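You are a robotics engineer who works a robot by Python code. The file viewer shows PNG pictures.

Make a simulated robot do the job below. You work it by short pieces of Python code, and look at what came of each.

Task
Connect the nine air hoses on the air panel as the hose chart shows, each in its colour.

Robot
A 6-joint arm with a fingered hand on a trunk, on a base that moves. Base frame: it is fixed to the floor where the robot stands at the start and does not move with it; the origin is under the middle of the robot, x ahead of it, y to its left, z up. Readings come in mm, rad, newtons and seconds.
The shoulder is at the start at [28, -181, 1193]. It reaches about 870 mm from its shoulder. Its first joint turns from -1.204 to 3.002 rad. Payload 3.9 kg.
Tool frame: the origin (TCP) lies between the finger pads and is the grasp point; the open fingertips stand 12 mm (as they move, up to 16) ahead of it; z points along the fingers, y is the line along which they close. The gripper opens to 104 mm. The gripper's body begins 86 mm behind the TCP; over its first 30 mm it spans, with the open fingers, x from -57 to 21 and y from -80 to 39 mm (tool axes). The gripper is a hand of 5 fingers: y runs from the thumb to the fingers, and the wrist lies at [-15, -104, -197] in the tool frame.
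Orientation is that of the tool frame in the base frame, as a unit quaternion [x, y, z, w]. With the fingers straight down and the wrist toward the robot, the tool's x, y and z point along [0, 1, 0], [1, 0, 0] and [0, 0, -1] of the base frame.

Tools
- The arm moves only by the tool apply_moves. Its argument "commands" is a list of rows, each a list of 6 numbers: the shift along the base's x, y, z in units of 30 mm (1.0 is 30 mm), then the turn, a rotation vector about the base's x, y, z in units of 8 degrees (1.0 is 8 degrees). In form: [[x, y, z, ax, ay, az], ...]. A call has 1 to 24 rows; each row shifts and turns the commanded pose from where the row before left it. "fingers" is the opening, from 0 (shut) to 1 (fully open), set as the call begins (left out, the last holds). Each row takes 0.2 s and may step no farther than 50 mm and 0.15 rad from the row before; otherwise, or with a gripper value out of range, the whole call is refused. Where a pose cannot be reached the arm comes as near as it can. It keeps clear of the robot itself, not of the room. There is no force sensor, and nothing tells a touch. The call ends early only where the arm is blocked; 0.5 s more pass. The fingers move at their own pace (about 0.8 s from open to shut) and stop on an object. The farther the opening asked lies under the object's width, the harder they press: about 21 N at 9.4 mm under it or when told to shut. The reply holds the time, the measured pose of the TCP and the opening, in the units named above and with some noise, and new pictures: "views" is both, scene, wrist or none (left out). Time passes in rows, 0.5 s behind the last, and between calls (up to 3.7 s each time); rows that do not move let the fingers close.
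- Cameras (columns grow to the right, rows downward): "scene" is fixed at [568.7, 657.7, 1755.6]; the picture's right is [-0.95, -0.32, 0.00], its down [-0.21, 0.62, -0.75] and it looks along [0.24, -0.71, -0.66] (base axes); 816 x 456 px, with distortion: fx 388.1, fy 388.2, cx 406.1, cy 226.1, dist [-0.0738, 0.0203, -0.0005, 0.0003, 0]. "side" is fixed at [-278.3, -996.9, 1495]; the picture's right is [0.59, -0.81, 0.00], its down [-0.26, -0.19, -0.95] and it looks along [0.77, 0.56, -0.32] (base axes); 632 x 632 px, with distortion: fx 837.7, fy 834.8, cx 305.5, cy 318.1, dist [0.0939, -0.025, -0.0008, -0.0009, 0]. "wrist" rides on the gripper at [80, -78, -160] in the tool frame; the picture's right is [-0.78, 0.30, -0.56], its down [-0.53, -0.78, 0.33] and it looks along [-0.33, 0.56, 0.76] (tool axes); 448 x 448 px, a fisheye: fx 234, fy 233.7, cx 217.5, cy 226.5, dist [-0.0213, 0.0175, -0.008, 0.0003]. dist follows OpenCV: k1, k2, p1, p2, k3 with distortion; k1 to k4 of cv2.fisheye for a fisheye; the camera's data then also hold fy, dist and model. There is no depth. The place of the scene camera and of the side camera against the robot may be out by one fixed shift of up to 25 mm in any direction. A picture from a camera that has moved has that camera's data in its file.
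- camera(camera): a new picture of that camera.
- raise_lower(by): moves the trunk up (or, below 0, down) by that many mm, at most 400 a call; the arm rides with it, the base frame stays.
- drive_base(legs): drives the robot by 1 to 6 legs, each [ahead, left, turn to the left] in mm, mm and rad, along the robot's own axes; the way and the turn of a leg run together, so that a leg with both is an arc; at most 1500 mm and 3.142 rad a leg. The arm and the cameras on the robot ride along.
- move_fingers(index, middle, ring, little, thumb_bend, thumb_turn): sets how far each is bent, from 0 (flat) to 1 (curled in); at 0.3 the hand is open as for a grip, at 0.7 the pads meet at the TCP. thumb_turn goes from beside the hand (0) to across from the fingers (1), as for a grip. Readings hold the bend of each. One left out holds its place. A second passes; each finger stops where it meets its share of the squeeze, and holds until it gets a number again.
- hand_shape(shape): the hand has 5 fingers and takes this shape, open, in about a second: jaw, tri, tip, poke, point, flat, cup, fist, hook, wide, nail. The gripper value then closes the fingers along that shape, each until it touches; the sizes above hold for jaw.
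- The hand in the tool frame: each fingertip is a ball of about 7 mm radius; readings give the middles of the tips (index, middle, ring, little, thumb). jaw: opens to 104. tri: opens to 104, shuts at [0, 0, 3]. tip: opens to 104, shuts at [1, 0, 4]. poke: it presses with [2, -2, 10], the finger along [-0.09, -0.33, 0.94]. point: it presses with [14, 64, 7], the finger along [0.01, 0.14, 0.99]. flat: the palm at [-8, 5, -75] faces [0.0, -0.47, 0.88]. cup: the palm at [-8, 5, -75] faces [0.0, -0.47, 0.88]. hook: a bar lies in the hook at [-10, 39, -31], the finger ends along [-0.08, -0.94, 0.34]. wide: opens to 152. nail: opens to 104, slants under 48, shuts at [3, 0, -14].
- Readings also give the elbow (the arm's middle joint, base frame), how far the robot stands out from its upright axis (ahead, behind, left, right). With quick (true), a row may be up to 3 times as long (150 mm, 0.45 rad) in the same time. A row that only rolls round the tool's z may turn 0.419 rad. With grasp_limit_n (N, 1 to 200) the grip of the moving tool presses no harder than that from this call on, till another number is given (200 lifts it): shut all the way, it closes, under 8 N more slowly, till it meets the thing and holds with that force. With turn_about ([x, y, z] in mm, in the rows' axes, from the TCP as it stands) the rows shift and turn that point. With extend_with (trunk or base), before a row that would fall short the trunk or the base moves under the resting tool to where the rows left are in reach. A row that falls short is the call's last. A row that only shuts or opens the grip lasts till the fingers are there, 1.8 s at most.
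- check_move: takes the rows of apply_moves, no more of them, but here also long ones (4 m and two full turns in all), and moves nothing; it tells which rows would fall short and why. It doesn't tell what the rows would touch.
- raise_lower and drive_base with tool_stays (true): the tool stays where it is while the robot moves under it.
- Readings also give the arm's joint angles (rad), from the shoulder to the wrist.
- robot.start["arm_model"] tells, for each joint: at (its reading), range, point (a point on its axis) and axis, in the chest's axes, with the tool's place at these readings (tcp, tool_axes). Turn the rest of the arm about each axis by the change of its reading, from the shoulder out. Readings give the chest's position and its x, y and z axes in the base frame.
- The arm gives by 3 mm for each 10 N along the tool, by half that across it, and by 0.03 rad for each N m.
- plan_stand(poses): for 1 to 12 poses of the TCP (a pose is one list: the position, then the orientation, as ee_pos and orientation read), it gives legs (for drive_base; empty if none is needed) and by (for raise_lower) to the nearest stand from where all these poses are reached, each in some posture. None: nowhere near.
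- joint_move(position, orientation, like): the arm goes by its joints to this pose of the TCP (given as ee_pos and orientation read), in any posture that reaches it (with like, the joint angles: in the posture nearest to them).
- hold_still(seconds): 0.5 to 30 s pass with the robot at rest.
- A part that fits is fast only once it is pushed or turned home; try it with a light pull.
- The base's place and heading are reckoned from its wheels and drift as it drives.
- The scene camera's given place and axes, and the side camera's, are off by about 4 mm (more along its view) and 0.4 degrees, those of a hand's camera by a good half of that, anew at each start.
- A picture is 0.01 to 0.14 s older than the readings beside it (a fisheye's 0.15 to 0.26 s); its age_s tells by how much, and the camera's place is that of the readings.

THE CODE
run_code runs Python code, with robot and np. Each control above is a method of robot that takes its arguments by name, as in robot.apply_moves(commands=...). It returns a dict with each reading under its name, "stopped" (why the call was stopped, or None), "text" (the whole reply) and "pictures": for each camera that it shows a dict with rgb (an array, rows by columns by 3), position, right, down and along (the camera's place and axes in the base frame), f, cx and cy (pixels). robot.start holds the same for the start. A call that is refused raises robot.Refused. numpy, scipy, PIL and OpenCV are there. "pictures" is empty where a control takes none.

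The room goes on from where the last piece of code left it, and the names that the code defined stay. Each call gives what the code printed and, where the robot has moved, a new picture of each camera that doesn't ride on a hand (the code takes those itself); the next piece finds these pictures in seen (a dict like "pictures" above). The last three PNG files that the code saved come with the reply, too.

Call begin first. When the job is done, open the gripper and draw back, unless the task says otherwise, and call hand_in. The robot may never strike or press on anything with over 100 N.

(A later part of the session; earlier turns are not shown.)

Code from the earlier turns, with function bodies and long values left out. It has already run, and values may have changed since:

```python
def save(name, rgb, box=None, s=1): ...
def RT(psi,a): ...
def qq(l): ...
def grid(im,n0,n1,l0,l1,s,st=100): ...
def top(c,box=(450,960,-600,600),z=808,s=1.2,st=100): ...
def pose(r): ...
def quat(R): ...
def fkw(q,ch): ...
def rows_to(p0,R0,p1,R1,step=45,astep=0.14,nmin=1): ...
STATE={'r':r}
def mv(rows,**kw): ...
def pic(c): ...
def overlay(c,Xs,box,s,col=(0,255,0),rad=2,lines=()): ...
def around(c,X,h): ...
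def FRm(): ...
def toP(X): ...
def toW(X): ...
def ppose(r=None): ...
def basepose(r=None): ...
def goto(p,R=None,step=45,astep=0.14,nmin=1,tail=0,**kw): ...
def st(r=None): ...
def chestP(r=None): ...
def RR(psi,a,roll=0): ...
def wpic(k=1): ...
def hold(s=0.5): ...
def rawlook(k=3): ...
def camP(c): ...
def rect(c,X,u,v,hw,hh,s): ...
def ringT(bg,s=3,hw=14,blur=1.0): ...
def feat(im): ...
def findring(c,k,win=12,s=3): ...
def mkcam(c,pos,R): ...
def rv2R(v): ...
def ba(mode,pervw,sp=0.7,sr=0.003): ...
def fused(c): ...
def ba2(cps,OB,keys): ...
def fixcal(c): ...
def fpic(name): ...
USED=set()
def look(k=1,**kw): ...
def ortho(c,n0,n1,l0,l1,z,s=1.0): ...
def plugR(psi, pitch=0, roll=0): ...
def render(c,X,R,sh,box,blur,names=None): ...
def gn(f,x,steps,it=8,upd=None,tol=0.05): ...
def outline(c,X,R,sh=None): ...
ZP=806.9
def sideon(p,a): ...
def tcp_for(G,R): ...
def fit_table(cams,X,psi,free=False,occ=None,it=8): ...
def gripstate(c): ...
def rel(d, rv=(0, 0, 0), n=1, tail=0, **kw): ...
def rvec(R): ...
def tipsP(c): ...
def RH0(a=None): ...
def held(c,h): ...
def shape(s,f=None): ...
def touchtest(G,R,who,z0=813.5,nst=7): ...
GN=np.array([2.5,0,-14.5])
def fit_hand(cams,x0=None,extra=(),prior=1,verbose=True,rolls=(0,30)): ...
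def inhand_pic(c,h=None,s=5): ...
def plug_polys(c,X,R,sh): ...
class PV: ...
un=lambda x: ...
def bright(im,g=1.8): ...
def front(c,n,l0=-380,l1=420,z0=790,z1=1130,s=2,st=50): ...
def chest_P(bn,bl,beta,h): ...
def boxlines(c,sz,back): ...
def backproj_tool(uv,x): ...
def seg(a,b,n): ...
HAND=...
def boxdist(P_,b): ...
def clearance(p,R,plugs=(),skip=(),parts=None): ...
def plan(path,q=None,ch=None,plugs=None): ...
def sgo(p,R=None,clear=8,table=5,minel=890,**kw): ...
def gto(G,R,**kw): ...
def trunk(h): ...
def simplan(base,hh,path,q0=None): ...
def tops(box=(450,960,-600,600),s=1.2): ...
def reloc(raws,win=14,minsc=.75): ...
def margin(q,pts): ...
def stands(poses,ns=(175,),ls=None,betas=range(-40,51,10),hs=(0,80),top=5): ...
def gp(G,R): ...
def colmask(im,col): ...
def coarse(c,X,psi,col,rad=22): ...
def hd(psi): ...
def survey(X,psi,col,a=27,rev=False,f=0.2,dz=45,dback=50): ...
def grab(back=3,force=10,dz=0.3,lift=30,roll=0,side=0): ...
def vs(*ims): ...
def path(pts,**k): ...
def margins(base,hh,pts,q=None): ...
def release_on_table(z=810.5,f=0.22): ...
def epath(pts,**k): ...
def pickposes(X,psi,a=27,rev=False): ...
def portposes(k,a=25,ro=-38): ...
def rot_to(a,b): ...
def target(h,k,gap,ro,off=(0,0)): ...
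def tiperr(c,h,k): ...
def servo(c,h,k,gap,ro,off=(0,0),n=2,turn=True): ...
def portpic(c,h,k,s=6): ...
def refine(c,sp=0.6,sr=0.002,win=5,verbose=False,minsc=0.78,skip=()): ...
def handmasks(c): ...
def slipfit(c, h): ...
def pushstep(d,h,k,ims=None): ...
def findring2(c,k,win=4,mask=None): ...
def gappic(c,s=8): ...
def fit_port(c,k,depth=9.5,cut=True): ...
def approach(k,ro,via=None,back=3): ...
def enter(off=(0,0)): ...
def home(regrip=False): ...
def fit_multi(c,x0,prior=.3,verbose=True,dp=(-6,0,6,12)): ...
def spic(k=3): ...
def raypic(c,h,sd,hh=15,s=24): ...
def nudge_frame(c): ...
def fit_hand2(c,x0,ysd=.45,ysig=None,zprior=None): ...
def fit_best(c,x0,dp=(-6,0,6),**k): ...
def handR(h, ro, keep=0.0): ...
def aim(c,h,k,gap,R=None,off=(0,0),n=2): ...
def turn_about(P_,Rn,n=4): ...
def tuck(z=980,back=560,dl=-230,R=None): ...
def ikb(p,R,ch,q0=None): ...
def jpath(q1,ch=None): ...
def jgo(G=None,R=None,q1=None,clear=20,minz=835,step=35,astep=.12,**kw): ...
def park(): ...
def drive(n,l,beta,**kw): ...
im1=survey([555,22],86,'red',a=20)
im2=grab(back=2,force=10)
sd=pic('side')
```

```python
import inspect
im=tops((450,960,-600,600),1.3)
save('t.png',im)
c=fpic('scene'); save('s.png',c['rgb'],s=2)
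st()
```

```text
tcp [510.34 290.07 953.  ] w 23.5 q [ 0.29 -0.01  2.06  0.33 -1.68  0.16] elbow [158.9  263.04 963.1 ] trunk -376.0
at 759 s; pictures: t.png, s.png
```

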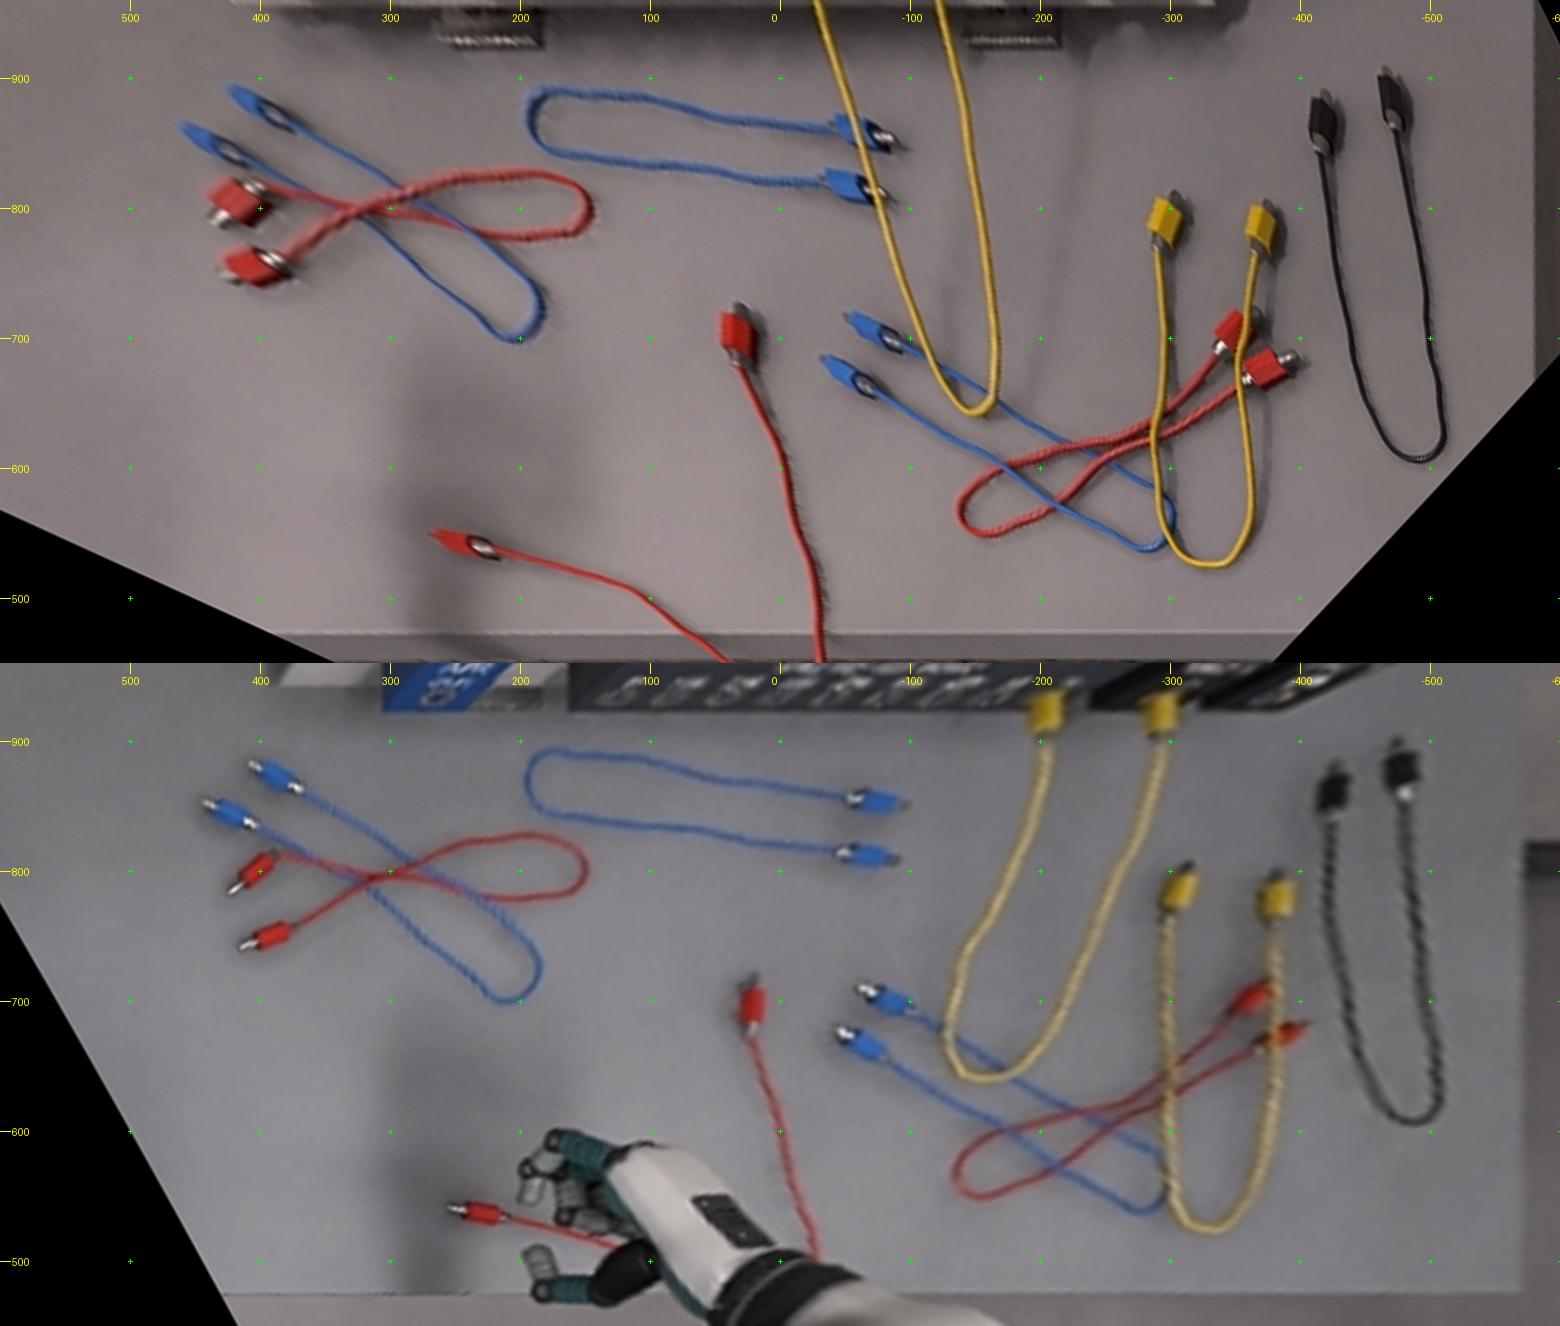

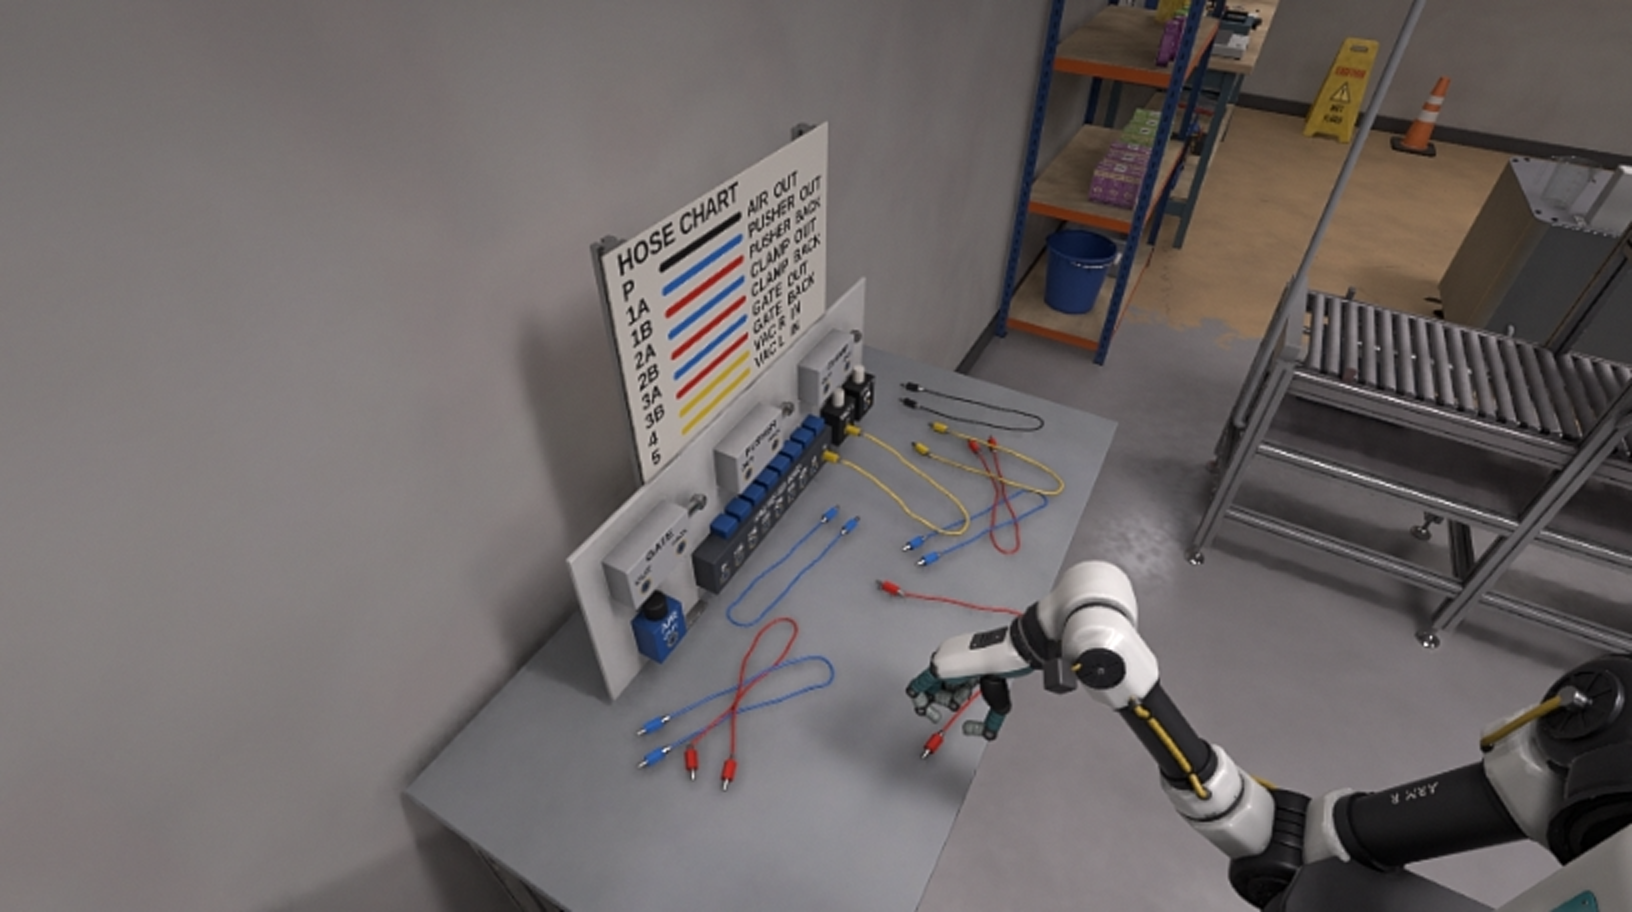

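```python
c=fpic('side'); save('s.png',c['rgb'],s=1.6)
print(basepose(),STATE['r'].get('stands out'),[k for k in STATE['r'].keys()])
print(STATE['r']['text'])
X=np.array([812,-66,ZP])
for a in (0,-10,-15,-20):
    R=RR(83,a); print(a,clearance(*gp(X,R),USED,skip=('table',))[:3],[round(float(((S[:,:3]@R.T+gp(X,R)[0])[:,2]-S[:,3]).min()-800.3),1) for S in HAND.values()],list(HAND))
R=RR(83,-15)
for s_ in stands([gp(X+[-20,-30,100],R),gp(X,R)],ns=(100,170),hs=(25,78)): print(s_)
```

```text
(np.float64(30.876383747604713), np.float64(444.12722458612967), np.float64(-0.9352486626263175)) [543.0, 323.0, 284.0, 284.0] ['stopped', 'text', 'time_s', 'ee_pos', 'orientation', 'width', 'shape', 'bend', 'fingertips', 'joint angles', 'elbow', "joints allow a turn about the tool's z of", 'trunk travel left (down, up)', 'robot x, y, heading', 'stands out', 'chest position', 'chest axes', 'pictures']
time_s: 759.3
ee_pos: [556.1, 194.3, 953.0]
orientation: [0.724, 0.668, 0.127, -0.118]
width: 23.5
shape: nail
bend: [0.71, 0.93, 0.95, 0.96, 0.5, 1.0]
fingertips: [[2.4, 18.8, -12.9], [-9.2, -4.3, -47.1], [-24.8, -6.4, -55.8], [-37.1, -7.9, -60.7], [2.3, -19.9, -15.2]]
joint angles: [0.29, -0.012, 0.0, 2.065, 0.333, -1.684, 0.162]
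elbow: [205.2, 227.7, 963.1]
joints allow a turn about the tool's z of: [0.175, -1.571]
trunk travel left (down, up): [-376.0, 81.0]
robot x, y, heading: [110.0, 428.0, -0.188]
stands out: [543.0, 323.0, 284.0, 284.0]
chest position: [85.6, 428.6, 1271.0]
chest axes: [[0.9824, -0.1855, -0.0196], [0.1856, 0.9826, 0.0019], [0.0189, -0.0056, 0.9998]]
0 [(2.1, 'curled', 'fer5'), (20.8, 'curled', 'plug5'), (29.2, 'index', 'valve')] [143.8, 152.1, -1.4, -1.9, 14.1, 67.1] ['cam', 'bar', 'index', 'thumb', 'curled', 'palm']
-10 [(12.2, 'curled', 'fer5'), (23.8, 'curled', 'plug5'), (27.7, 'index', 'valve')] [127.6, 140.7, -1.5, -2.0, 16.6, 68.8] ['cam', 'bar', 'index', 'thumb', 'curled', 'palm']
-15 [(19.2, 'curled', 'fer5'), (27.0, 'index', 'valve'), (27.3, 'curled', 'plug5')] [118.0, 131.9, -1.5, -2.0, 17.6, 68.5] ['cam', 'bar', 'index', 'thumb', 'curled', 'palm']
-20 [(21.1, 'curled', 'fer5'), (26.3, 'index', 'valve'), (28.4, 'curled', 'plug5')] [107.6, 122.1, -1.5, -2.1, 18.5, 67.6] ['cam', 'bar', 'index', 'thumb', 'curled', 'palm']
(np.float64(2.21), 170, 313, 10, 25, [0.5, 0.4, 1.2, 0.0, -1.1, 0.1])
(np.float64(2.15), 100, 213, 20, 25, [0.6, 0.4, 1.1, -0.1, -1.1, 0.3])
(np.float64(2.14), 100, 13, 40, 78, [0.4, 0.4, 1.1, -0.3, -1.2, 0.7])
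(np.float64(2.11), 170, 213, 20, 78, [0.3, 0.4, 1.3, -0.1, -1.1, 0.4])
(np.float64(2.1), 170, 113, 30, 78, [0.2, 0.4, 1.4, -0.2, -1.2, 0.6])
at 759 s; pictures: s.png
```

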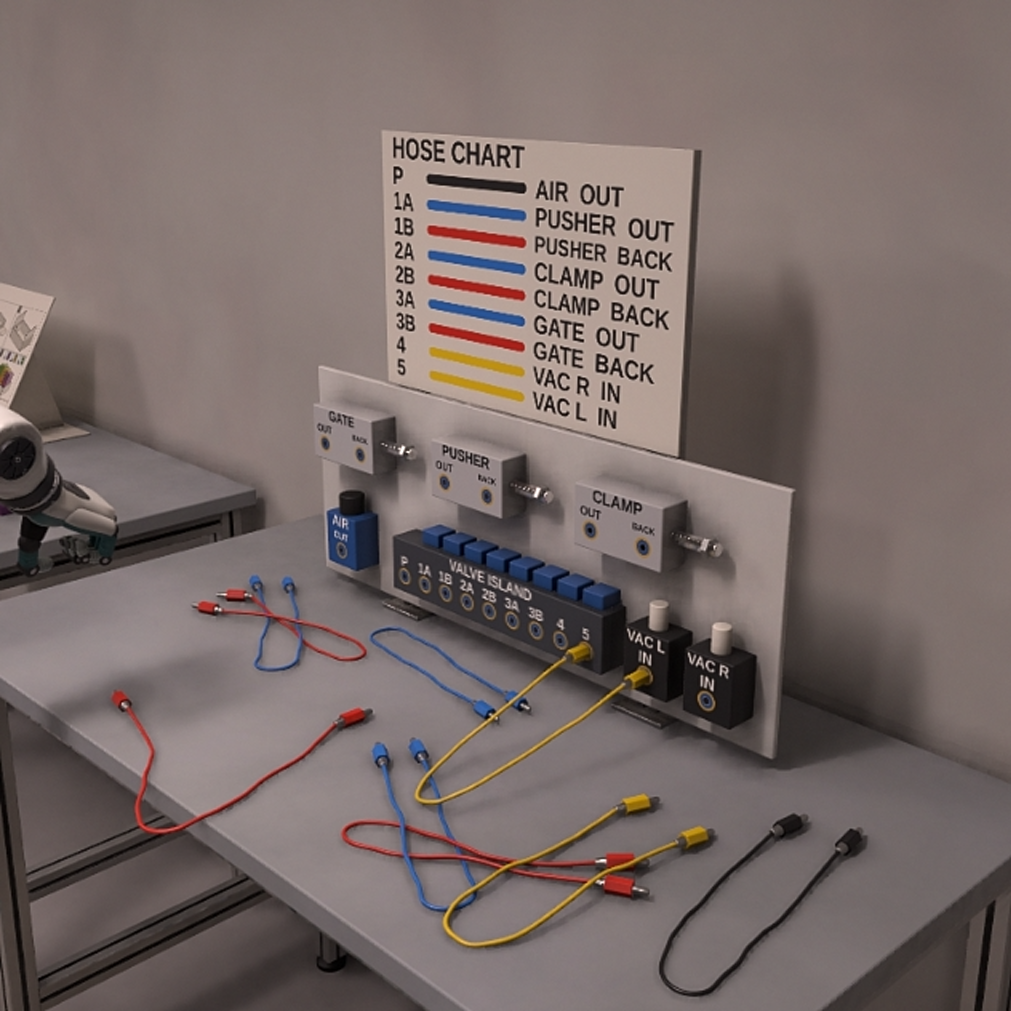

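```python
X=np.array([812,-66,ZP]); R=RR(83,-15)
pts=[(X+[0,-30,100],R),(X,R),([790,-50,900],RR(90,-15)),([770,-10,1050],RR(120,-35)),([760,20,1200],RR(160,-60)),([760,40,1415],RR(180,-70))]
for b in [(170,213,20),(170,280,10),(150,250,15),(120,250,15),(170,313,10)]:
    for hh in (25,78): print(b,hh,margins(b,hh,pts))
print()
pts=[([610,330,1415],RR(180,-70)),([605,320,1350],RR(180,-70)),([560,90,1190],RR(180,-65)),([600,60,1050],RR(180,-50)),([700,85,900],RR(180,-20)),([760,95,812],RR(180,0))]
for b in [(20,450,0),(60,450,10),(100,400,10),(100,450,10),(140,400,10),(140,450,10),(100,350,20)]:
    print(b,margins(b,78,pts))
```

```text
(170, 213, 20) 25 ['2.1[0.4, 0.6, 1.7, 0.1, -1.5, 0.4]', '1.6[0.3, 0.4, 1.5, -0.1, -1.2, 0.4]', '2.1[0.3, 0.5, 1.8, 0.1, -1.5, 0.3]', '1.1[0.5, 0.5, 2.1, 0.2, -1.8, -0.3]', 'X', '1.1[1.3, 0.8, 2.0, 1.1, -1.8, -1.1]']
(170, 213, 20) 78 ['2.4[0.3, 0.5, 1.5, 0.1, -1.3, 0.4]', '2.1[0.3, 0.4, 1.3, -0.1, -1.1, 0.4]', '2.5[0.2, 0.5, 1.7, 0.0, -1.3, 0.3]', '1.9[0.3, 0.5, 2.1, 0.1, -1.6, -0.3]', 'X', '0.8[1.1, 1.0, 2.1, 1.2, -1.5, -1.0]']
(170, 280, 10) 25 ['2.4[0.6, 0.5, 1.4, 0.1, -1.4, 0.1]', '1.9[0.5, 0.3, 1.3, -0.1, -1.1, 0.2]', '2.2[0.5, 0.4, 1.6, 0.1, -1.4, 0.1]', '1.5[0.6, 0.4, 2.0, 0.2, -1.7, -0.5]', '1.2[0.7, 0.9, 2.2, 0.9, -1.4, -0.9]', '1.2[1.4, 0.7, 1.8, 1.2, -1.7, -1.2]']
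(170, 280, 10) 78 ['2.3[0.5, 0.4, 1.3, 0.0, -1.2, 0.1]', '1.8[0.5, 0.3, 1.0, -0.1, -0.9, 0.2]', '2.1[0.4, 0.4, 1.5, 0.0, -1.3, 0.1]', '2.1[0.5, 0.4, 1.9, 0.1, -1.5, -0.5]', '1.2[0.5, 0.9, 2.2, 0.8, -1.2, -0.9]', '1.6[1.2, 0.8, 1.9, 1.2, -1.6, -1.2]']
(150, 250, 15) 25 ['2.5[0.5, 0.5, 1.4, 0.1, -1.4, 0.2]', '2.0[0.5, 0.4, 1.3, -0.1, -1.1, 0.2]', '2.2[0.5, 0.5, 1.6, 0.1, -1.4, 0.1]', '1.5[0.6, 0.5, 2.0, 0.1, -1.7, -0.5]', '0.9[0.6, 0.9, 2.2, 0.8, -1.4, -0.8]', '1.2[1.4, 0.7, 1.8, 1.1, -1.7, -1.2]']
(150, 250, 15) 78 ['2.5[0.5, 0.5, 1.3, 0.0, -1.2, 0.2]', '1.9[0.5, 0.3, 1.0, -0.1, -1.0, 0.3]', '2.2[0.4, 0.4, 1.5, 0.0, -1.3, 0.1]', '2.3[0.5, 0.4, 1.9, 0.1, -1.5, -0.4]', '0.9[0.4, 0.9, 2.2, 0.7, -1.2, -0.8]', '1.4[1.1, 0.8, 1.9, 1.2, -1.6, -1.2]']
(120, 250, 15) 25 ['2.5[0.7, 0.5, 1.3, 0.0, -1.3, 0.1]', '2.0[0.6, 0.4, 1.1, -0.1, -1.1, 0.2]', '2.3[0.6, 0.4, 1.5, 0.1, -1.4, 0.1]', '1.8[0.7, 0.4, 1.8, 0.1, -1.6, -0.5]', '1.6[0.7, 0.8, 2.1, 0.7, -1.4, -0.9]', '1.3[1.4, 0.6, 1.7, 1.0, -1.7, -1.3]']
(120, 250, 15) 78 ['2.3[0.6, 0.4, 1.1, 0.0, -1.2, 0.2]', '1.6[0.6, 0.3, 0.8, -0.1, -0.9, 0.3]', '2.1[0.5, 0.4, 1.3, 0.0, -1.2, 0.1]', '2.2[0.5, 0.4, 1.8, 0.1, -1.5, -0.5]', '1.6[0.5, 0.8, 2.1, 0.7, -1.3, -0.9]', '1.8[1.2, 0.7, 1.8, 1.1, -1.6, -1.3]']
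(170, 313, 10) 25 ['2.5[0.6, 0.5, 1.4, 0.2, -1.3, 0.1]', '2.2[0.5, 0.4, 1.2, 0.0, -1.1, 0.1]', '2.5[0.5, 0.5, 1.6, 0.2, -1.4, 0.1]', '1.8[0.6, 0.6, 2.0, 0.3, -1.6, -0.5]', '0.1[0.5, 1.1, 2.2, 1.0, -1.1, -0.8]', '1.4[1.4, 0.7, 1.8, 1.2, -1.7, -1.3]']
(170, 313, 10) 78 ['2.5[0.5, 0.5, 1.3, 0.1, -1.2, 0.1]', '2.0[0.5, 0.4, 1.0, -0.0, -0.9, 0.1]', '2.4[0.4, 0.4, 1.4, 0.1, -1.2, 0.0]', '2.5[0.4, 0.5, 1.9, 0.2, -1.5, -0.5]', '0.0[0.3, 1.1, 2.2, 0.9, -1.0, -0.8]', '1.1[1.1, 0.9, 1.9, 1.3, -1.5, -1.3]']

(20, 450, 0) ['0.5[1.3, -0.0, 1.9, 0.6, -1.8, -1.4]', '0.6[1.1, 0.0, 2.0, 0.7, -1.8, -1.4]', '-0.3[0.4, 1.2, 2.0, 1.8, -0.8, -1.7]', '1.4[0.5, 0.8, 1.6, 1.5, -1.3, -1.8]', 'X', 'X']
(60, 450, 10) ['0.4[1.2, 0.3, 2.1, 0.8, -1.9, -1.1]', '0.8[1.0, 0.4, 2.3, 0.9, -1.7, -1.1]', 'X', 'X', '0.8[1.0, 0.6, 0.5, 1.0, -1.5, -2.0]', 'X']
(100, 400, 10) ['X', 'X', 'X', 'X', '2.1[0.6, 0.6, 1.2, 1.2, -1.5, -1.7]', 'X']
(100, 450, 10) ['0.0[1.2, 0.3, 2.3, 0.9, -2.0, -1.0]', '0.1[0.9, 0.5, 2.4, 1.0, -1.8, -1.0]', 'X', 'X', '1.8[0.6, 0.7, 1.0, 1.3, -1.5, -1.8]', 'X']
(140, 400, 10) ['X', 'X', 'X', 'X', '1.6[0.4, 0.7, 1.5, 1.3, -1.4, -1.5]', 'X']
(140, 450, 10) ['X', 'X', 'X', 'X', '1.4[0.4, 0.8, 1.3, 1.4, -1.5, -1.7]', 'X']
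(100, 350, 20) ['X', 'X', 'X', 'X', '1.0[0.2, 0.9, 1.5, 1.4, -1.3, -1.4]', 'X']
at 759 s; pictures: none, as the robot has not moved
```

```python
drive(155,275,12); print(basepose()); st()
R=RR(40,10); 
jgo([720,-40,930],RR(60,-5))
reloc([rawlook(1)]); st()
jgo([805,-115,930],RR(83,-15),clear=15) if False else None
c=look(1); save('w.png',c['rgb'],s=2); print(len(c['ob']))
print(plan([gp([806,-80,900],RR(83,-15)),gp([810,-76,850],RR(83,-15))]))
```

```text
base [160.6 278.   12.1]
(np.float64(160.55627331913965), np.float64(278.0395181153782), np.float64(12.07089328684337))
tcp [658.59 233.47 953.1 ] w 23.5 q [ 0.29 -0.01  2.06  0.33 -1.68  0.16] elbow [325.91 129.81 961.5 ] trunk -376.0
reloc [1.92 0.08] -0.03 [10] maxres 0.17
reloc [0.02 0.01] -0.0 [10] maxres 0.17
tcp [721.56 -44.11 915.6 ] w 23.5 q [ 0.29  0.4   1.74 -0.08 -1.57  0.67] elbow [347.7    1.69 988.7 ] trunk -376.0
9
{'q': array([ 0.5 ,  0.38,  0.  ,  1.15, -0.03, -1.06,  0.18]), 'elbow': 991, 'clear': (10.4, 'curled', 'fer5'), 'table': 41.1, 'q2': 0.38}
at 766 s; pictures: scene, side, w.png
```

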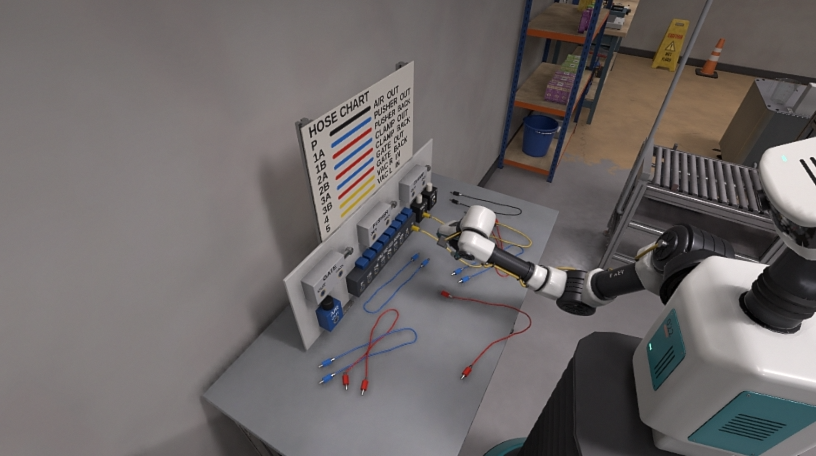

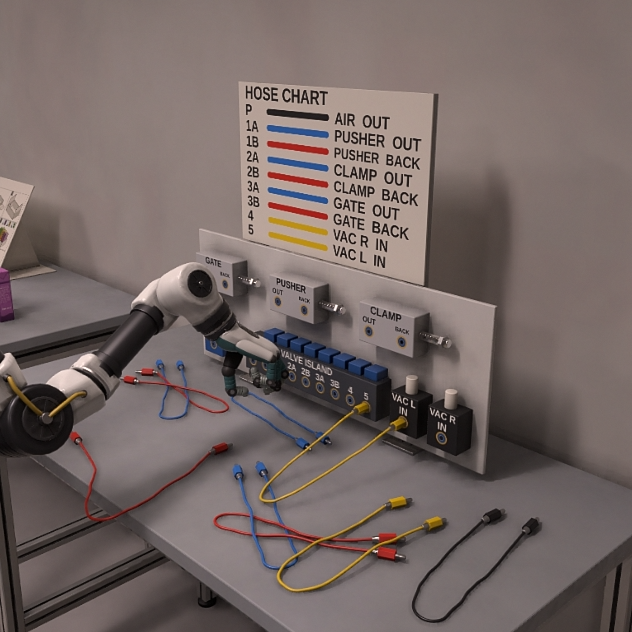

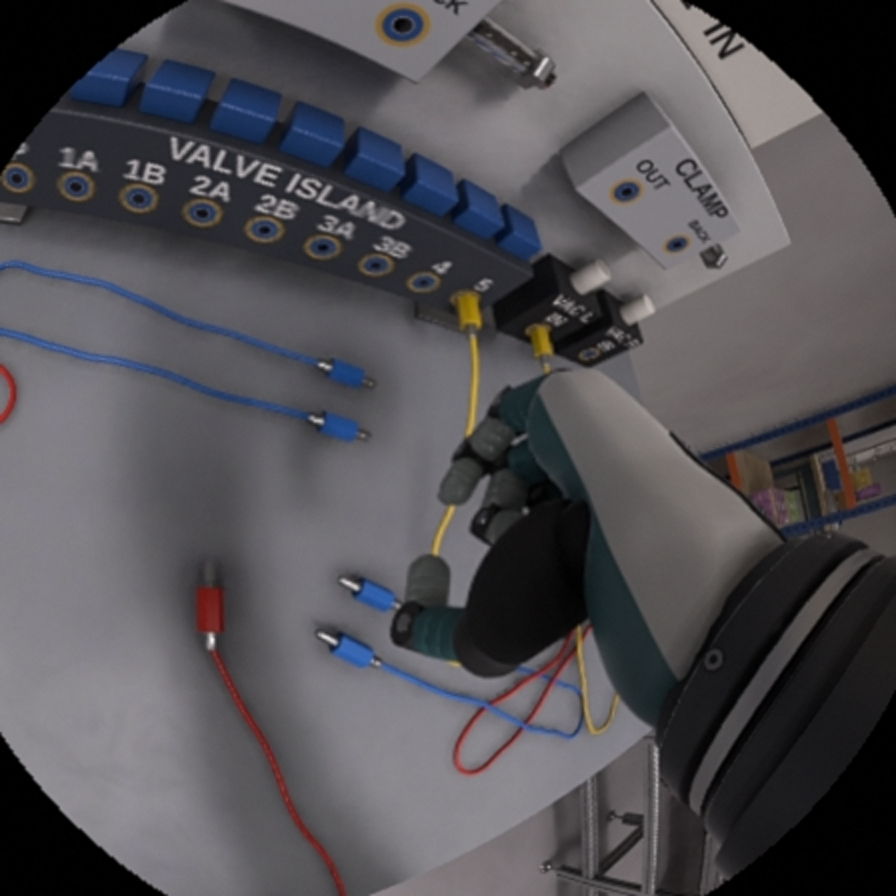

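```python
im=survey([812,-66],-97,'blue',a=-15,rev=True,dz=55,dback=5); save('a.png',im); st()
```

```text
plug [809.67 -62.06 806.9 ] -100.1 score 0.93 rms [3.2] | free [810.59 -63.69 804.45] -100.5 [0.78 5.83] rings 7
tcp [810.81 -78.41 847.7 ] w 22.3 q [ 0.5   0.38  1.18 -0.04 -1.09  0.18] elbow [ 400.62   15.5  1013.8 ] trunk -376.0
at 769 s; pictures: scene, side, a.png
```

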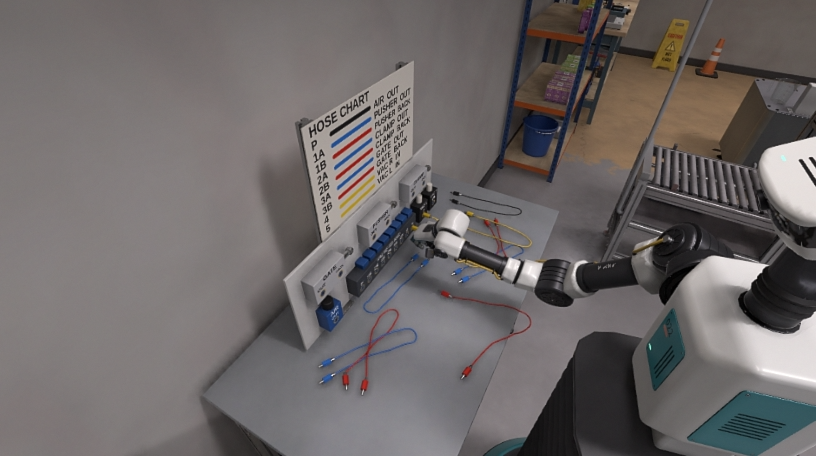

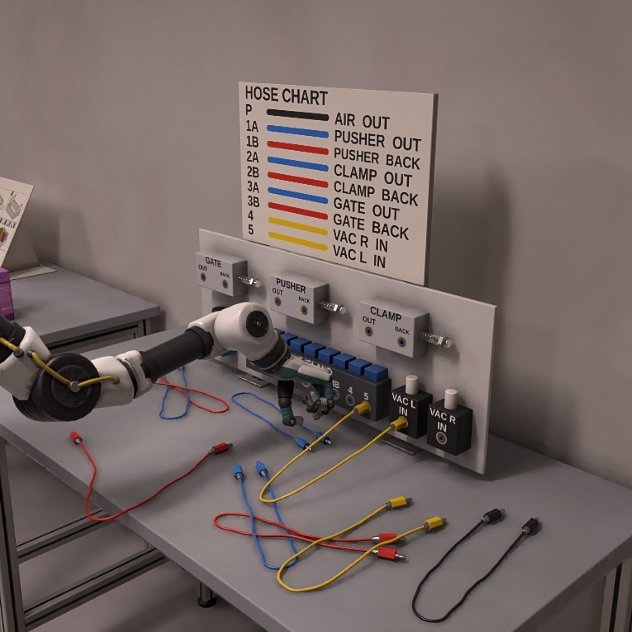

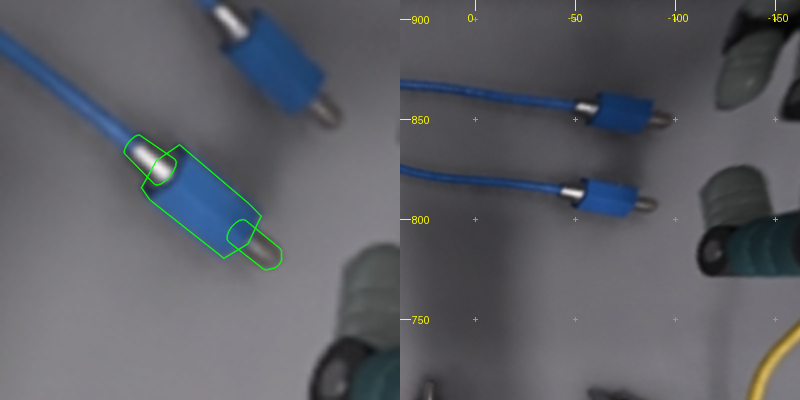

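```python
im=grab(back=1,force=10); save('a.png',im); st()
```

```text
tips before [[ -0.74  18.28   0.78]
 [ -0.09 -18.33   2.48]] after [ -2.    11.38   0.99  -1.91 -12.62   2.14] w 10.6
width 9.8
tcp [809.54 -66.96 822.  ] w 9.8 q [ 0.51  0.33  1.1  -0.12 -1.05  0.26] elbow [ 402.35   34.27 1013.6 ] trunk -376.0
at 778 s; pictures: scene, side, a.png
```

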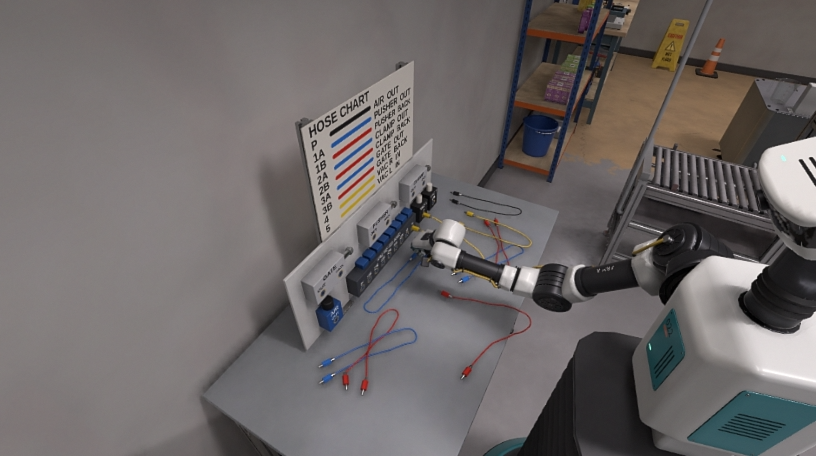

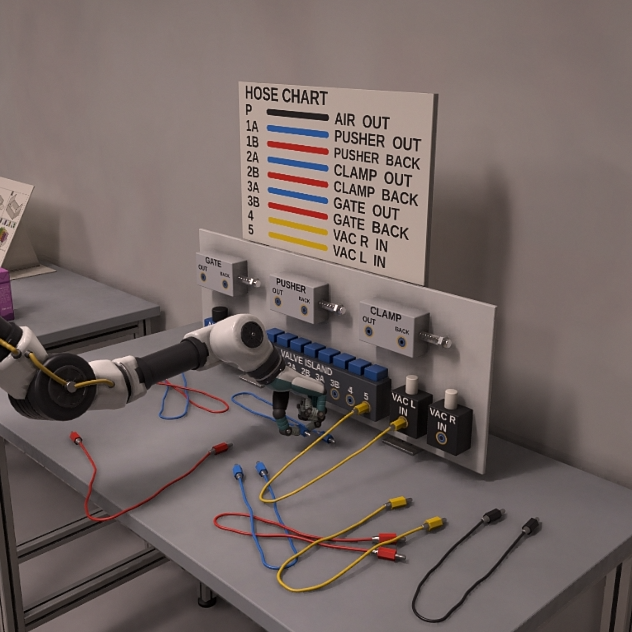

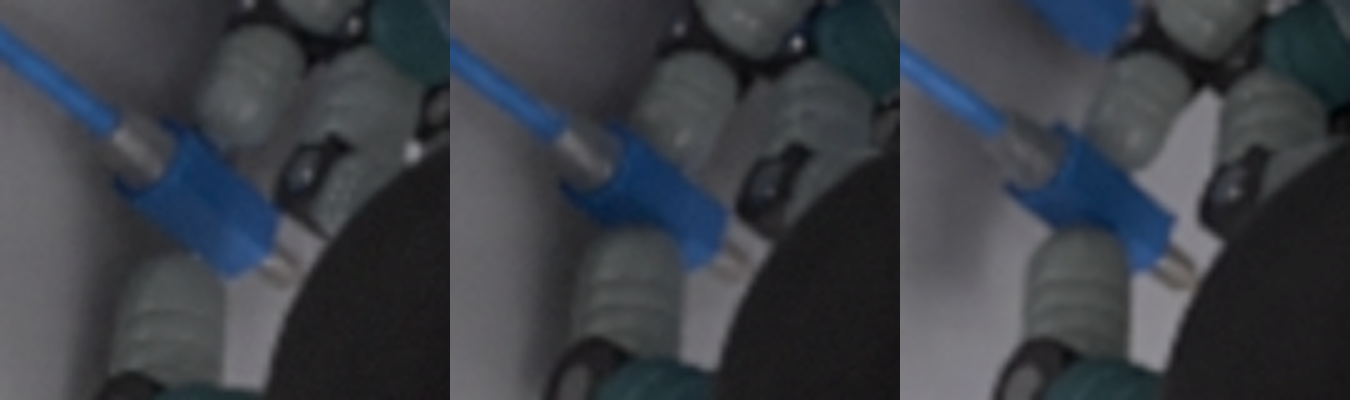

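```python
ok=path([([795,-40,900],RR(85,-20)),([780,0,1020],RR(100,-40)),([770,30,1150],RR(125,-60)),([765,50,1280],RR(150,-70))])
st(); save('t.png',tops((450,960,-400,500),1.0))
```

```text
tcp [ 776.73   38.9  1276.  ] w 9.9 q [ 0.75  0.41  2.17  0.29 -1.58 -1.11] elbow [ 460.     18.36 1067.2 ] trunk -376.0
at 787 s; pictures: scene, side, t.png
```

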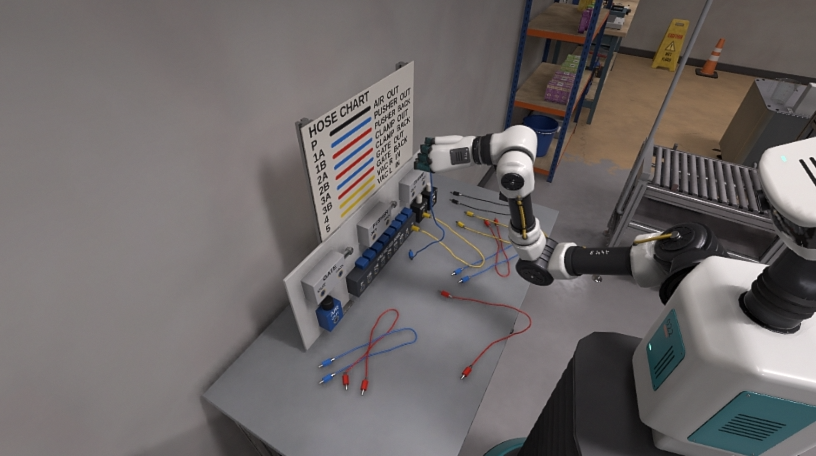

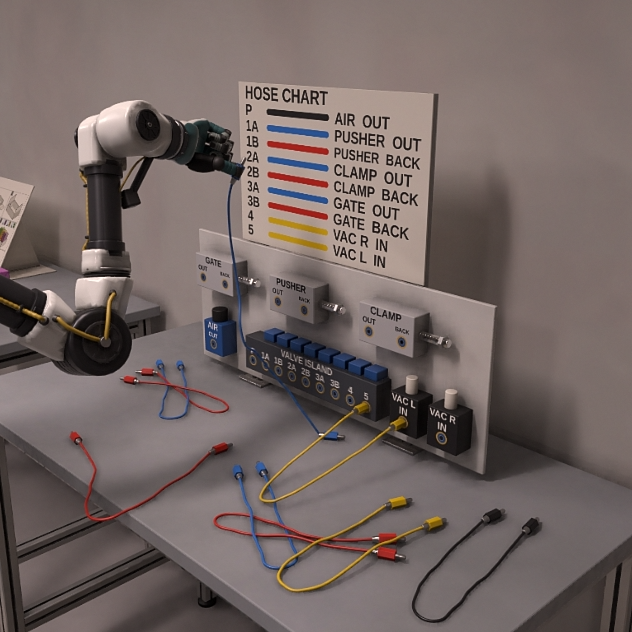

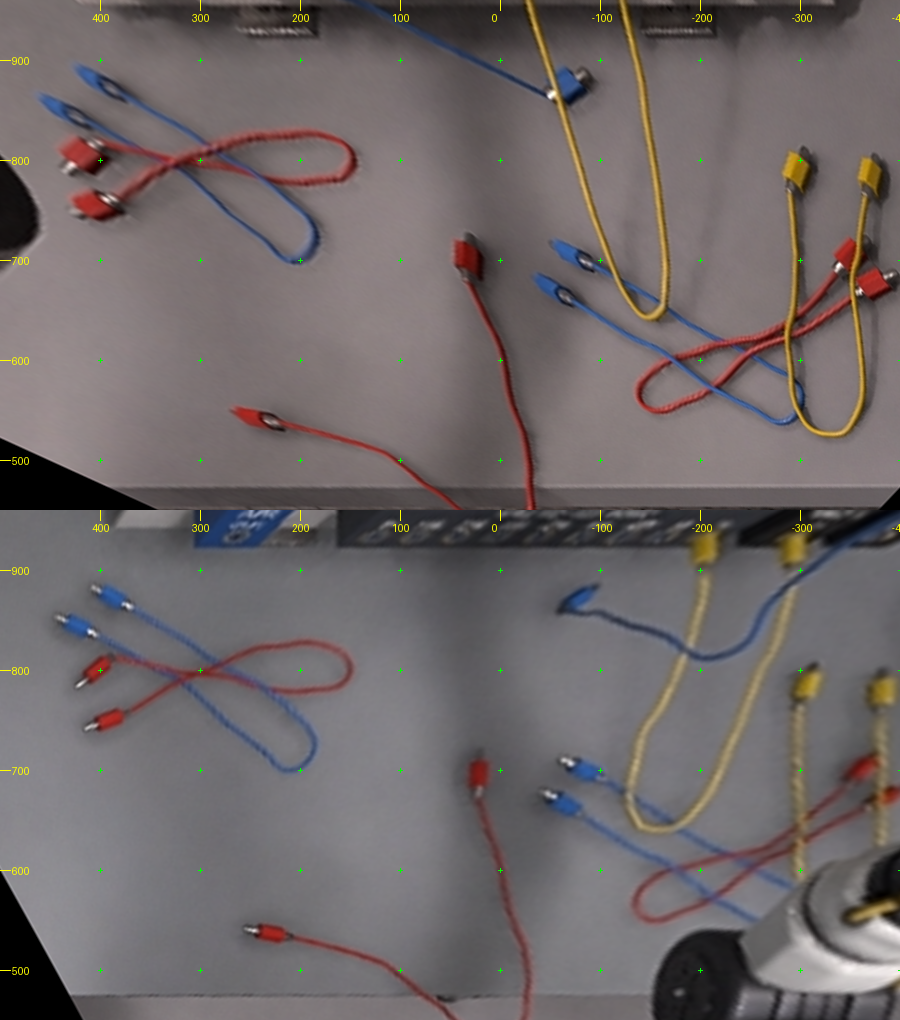

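```python
ok=path([([740,90,1310],RR(160,-70)),([735,90,1350],RR(165,-70)),([735,90,1420],RR(170,-70))],step=9)
hold(1.5); st()
pts=[([610,330,1420],RR(165,-70)),([605,320,1350],RR(165,-70)),([560,90,1190],RR(160,-65)),([600,60,1050],RR(165,-50))]
for b in [(-20,480,0),(0,430,5),(0,500,0),(-40,430,10),(-40,500,5)]:
    print(b,margins(b,78,pts))
```

```text
tcp [ 749.99   87.35 1416.8 ] w 8.5 q [ 1.2   0.46  2.06  0.77 -1.84 -1.13] elbow [ 522.52   16.58 1187.9 ] trunk -376.0
(-20, 480, 0) ['0.2[1.3, -0.1, 1.7, 0.3, -1.7, -1.4]', '0.2[1.1, -0.1, 1.9, 0.3, -1.7, -1.5]', '1.0[0.5, 0.9, 2.0, 1.1, -1.0, -1.2]', '1.8[0.6, 0.7, 1.5, 1.2, -1.2, -1.6]']
(0, 430, 5) ['-0.1[1.3, -0.2, 1.8, 0.1, -1.8, -1.4]', '-0.1[1.1, -0.2, 2.0, 0.2, -1.8, -1.5]', 'X', '1.0[0.3, 0.9, 1.8, 1.2, -1.0, -1.4]']
(0, 500, 0) ['0.4[1.3, -0.0, 1.8, 0.4, -1.8, -1.4]', '0.5[1.1, -0.0, 1.9, 0.4, -1.7, -1.4]', '0.0[0.3, 1.1, 2.0, 1.2, -0.8, -1.2]', '1.4[0.5, 0.8, 1.5, 1.3, -1.1, -1.6]']
(-40, 430, 10) ['0.5[1.3, -0.0, 1.7, 0.2, -1.7, -1.4]', '0.6[1.1, -0.0, 1.9, 0.2, -1.7, -1.4]', 'X', '0.7[0.3, 1.0, 1.7, 1.3, -0.9, -1.4]']
(-40, 500, 5) ['0.9[1.3, 0.1, 1.7, 0.4, -1.7, -1.4]', '1.1[1.1, 0.1, 1.9, 0.4, -1.6, -1.4]', '-0.4[0.3, 1.2, 1.9, 1.2, -0.7, -1.2]', '1.2[0.6, 0.9, 1.4, 1.3, -1.1, -1.7]']
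at 795 s; pictures: scene, side
```

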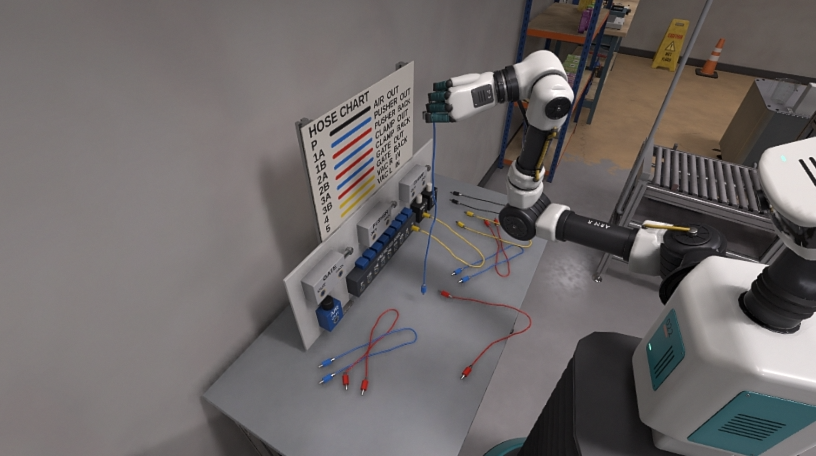

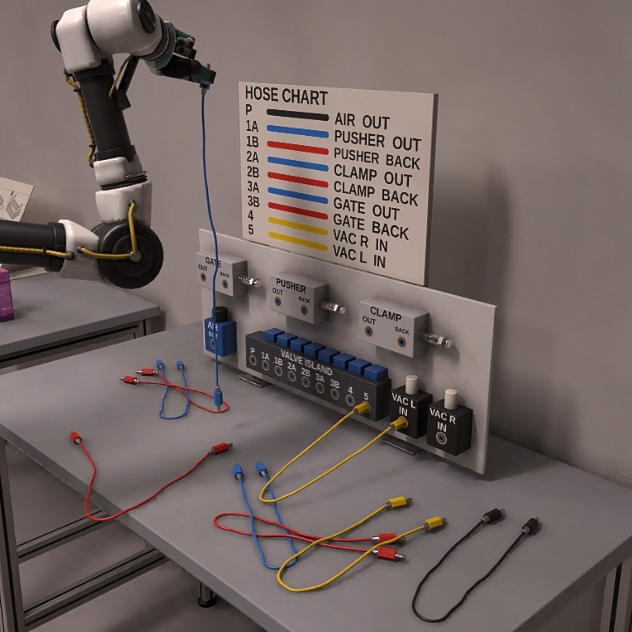

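```python
drive(20,505,12); hold(2); st(); print(ppose()[0]+ppose()[1]@GN)
pts=[([605,320,1350],RR(170,-70)),([595,260,1300],RR(170,-70)),([590,200,1250],RR(168,-70))]
print(margins(basepose(),78,pts))
path(pts,step=10); st()
save('t.png',tops((450,960,-200,600),1.0))
```

```text
base [ 15.3 492.3  12.8]
tcp [ 609.01  312.33 1417.1 ] w 8.2 q [ 1.2   0.46  2.06  0.77 -1.84 -1.13] elbow [ 380.39  242.37 1186.7 ] trunk -376.0
[ 594.73  314.63 1419.76]
['1.3[1.0, 0.5, 2.2, 0.7, -1.7, -1.1]', '-0.3[0.5, 1.2, 2.3, 1.0, -1.0, -0.8]', 'X']
Traceback (most recent call last):
  File "code112", line 4, in <module>
    path(pts,step=10); st()
    ~~~~^^^^^^^^^^^^^
  File "code63", line 4, in path
    if o is None: raise Exception('path unreachable: '+str([plan([gp(G,R) for G,R in pts[:i+1]]) is not None for i in range(len(pts))]))
                  ^^^^^^^^^^^^^^^^^^^^^^^^^^^^^^^^^^^^^^^^^^^^^^^^^^^^^^^^^^^^^^^^^^^^^^^^^^^^^^^^^^^^^^^^^^^^^^^^^^^^^^^^^^^^^^^^^^^^^^
Exception: path unreachable: [True, True, False]
at 801 s; pictures: scene, side
```

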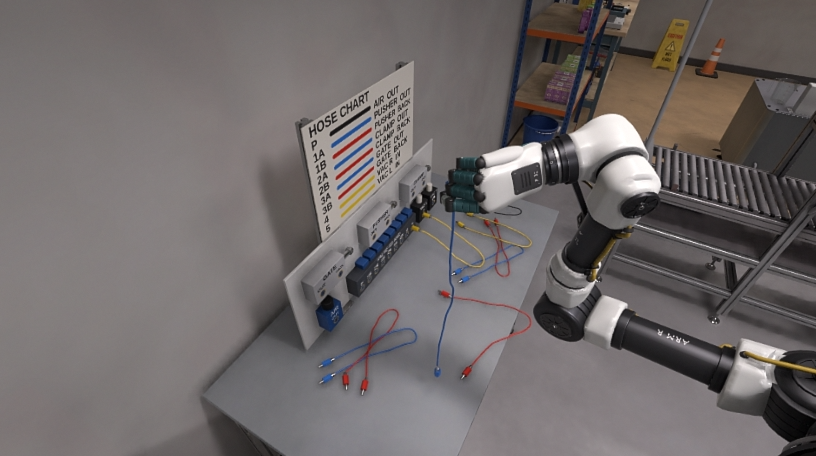

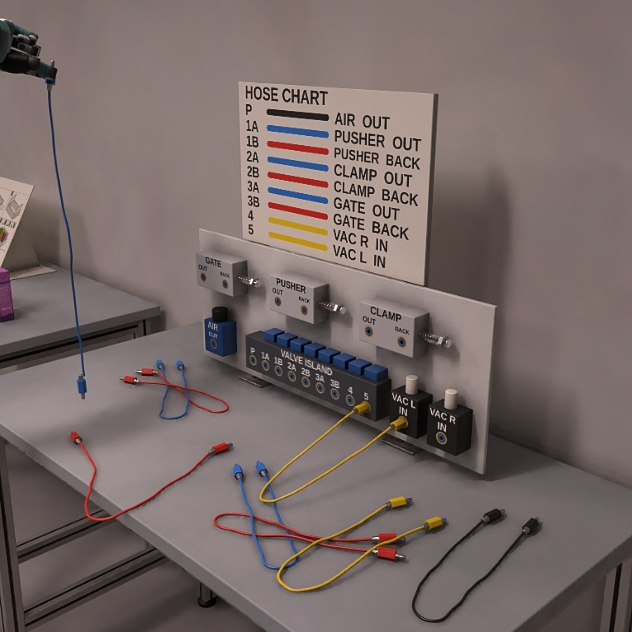

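```python
pts=[([595,315,1420],RR(170,-70)),([605,320,1350],RR(170,-70)),([595,250,1300],RR(170,-70)),([585,180,1250],RR(168,-70)),([570,90,1180],RR(165,-65)),([600,60,1050],RR(165,-50))]
for b in [(-80,480,5),(-80,430,10),(-100,430,10),(-60,530,0),(-100,500,0),(-100,380,15)]:
    print(b,margins(b,78,pts))
```

```text
(-80, 480, 5) ['1.0[1.3, 0.1, 1.6, 0.5, -1.6, -1.4]', '1.0[1.2, 0.1, 1.7, 0.5, -1.5, -1.5]', '2.0[1.0, 0.4, 1.8, 0.7, -1.4, -1.5]', '2.2[0.8, 0.6, 1.8, 0.9, -1.2, -1.5]', '1.1[0.6, 0.9, 1.7, 1.2, -1.0, -1.5]', '1.8[0.7, 0.7, 1.3, 1.2, -1.2, -1.7]']
(-80, 430, 10) ['0.9[1.3, 0.1, 1.7, 0.4, -1.7, -1.4]', '0.9[1.1, 0.1, 1.7, 0.4, -1.6, -1.4]', '2.0[1.0, 0.3, 1.9, 0.6, -1.5, -1.4]', '2.0[0.7, 0.6, 1.9, 0.8, -1.2, -1.3]', '0.5[0.4, 1.0, 1.9, 1.1, -0.9, -1.2]', '1.4[0.5, 0.8, 1.5, 1.2, -1.1, -1.5]']
(-100, 430, 10) ['0.9[1.3, 0.1, 1.6, 0.4, -1.6, -1.4]', '0.9[1.2, 0.1, 1.6, 0.4, -1.5, -1.5]', '1.9[1.0, 0.3, 1.8, 0.6, -1.4, -1.4]', '2.3[0.8, 0.6, 1.8, 0.8, -1.2, -1.4]', '1.0[0.5, 0.9, 1.8, 1.1, -1.0, -1.3]', '1.6[0.6, 0.7, 1.4, 1.1, -1.1, -1.6]']
(-60, 530, 0) ['1.2[1.3, 0.1, 1.6, 0.6, -1.6, -1.5]', '1.1[1.2, 0.1, 1.7, 0.6, -1.5, -1.5]', '2.1[1.0, 0.4, 1.7, 0.8, -1.4, -1.5]', '2.2[0.8, 0.6, 1.7, 1.0, -1.2, -1.5]', '1.3[0.7, 0.8, 1.6, 1.3, -1.1, -1.7]', '2.0[0.9, 0.6, 1.1, 1.2, -1.2, -1.9]']
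(-100, 500, 0) ['0.8[1.4, 0.0, 1.4, 0.5, -1.5, -1.5]', '0.7[1.2, 0.0, 1.5, 0.5, -1.5, -1.6]', '1.5[1.1, 0.2, 1.6, 0.7, -1.4, -1.6]', '2.3[1.0, 0.4, 1.6, 0.9, -1.3, -1.6]', '2.1[0.8, 0.6, 1.5, 1.1, -1.2, -1.7]', '1.8[1.0, 0.5, 0.9, 1.1, -1.2, -2.0]']
(-100, 380, 15) ['0.9[1.3, 0.1, 1.6, 0.3, -1.6, -1.4]', '0.8[1.2, 0.1, 1.7, 0.3, -1.5, -1.4]', '1.8[1.0, 0.3, 1.8, 0.5, -1.5, -1.4]', '2.2[0.7, 0.6, 1.9, 0.7, -1.3, -1.3]', '0.4[0.4, 1.0, 1.9, 1.0, -0.9, -1.1]', '1.2[0.5, 0.8, 1.6, 1.1, -1.0, -1.4]']
at 801 s; pictures: none, as the robot has not moved
```

```python
drive(-80,500,4,tool_stays=True); st()
pts=[([605,320,1350],RR(170,-70)),([598,250,1300],RR(170,-70)),([590,180,1250],RR(168,-70)),([575,90,1180],RR(165,-65))]
path(pts,step=12); st()
save('t.png',tops((450,960,-200,600),1.0))
```

```text
base [-76.3 500.1   4. ]
tcp [ 610.97  314.49 1417.6 ] w 8.7 q [ 1.35  0.15  1.55  0.57 -1.61 -1.47] elbow [ 276.04  294.15 1223.3 ] trunk -376.0
tcp [ 586.95   88.3  1175.3 ] w 8.7 q [ 0.68  0.84  1.61  1.2  -1.07 -1.58] elbow [ 126.76   89.84 1115.8 ] trunk -376.0
at 819 s; pictures: scene, side, t.png
```

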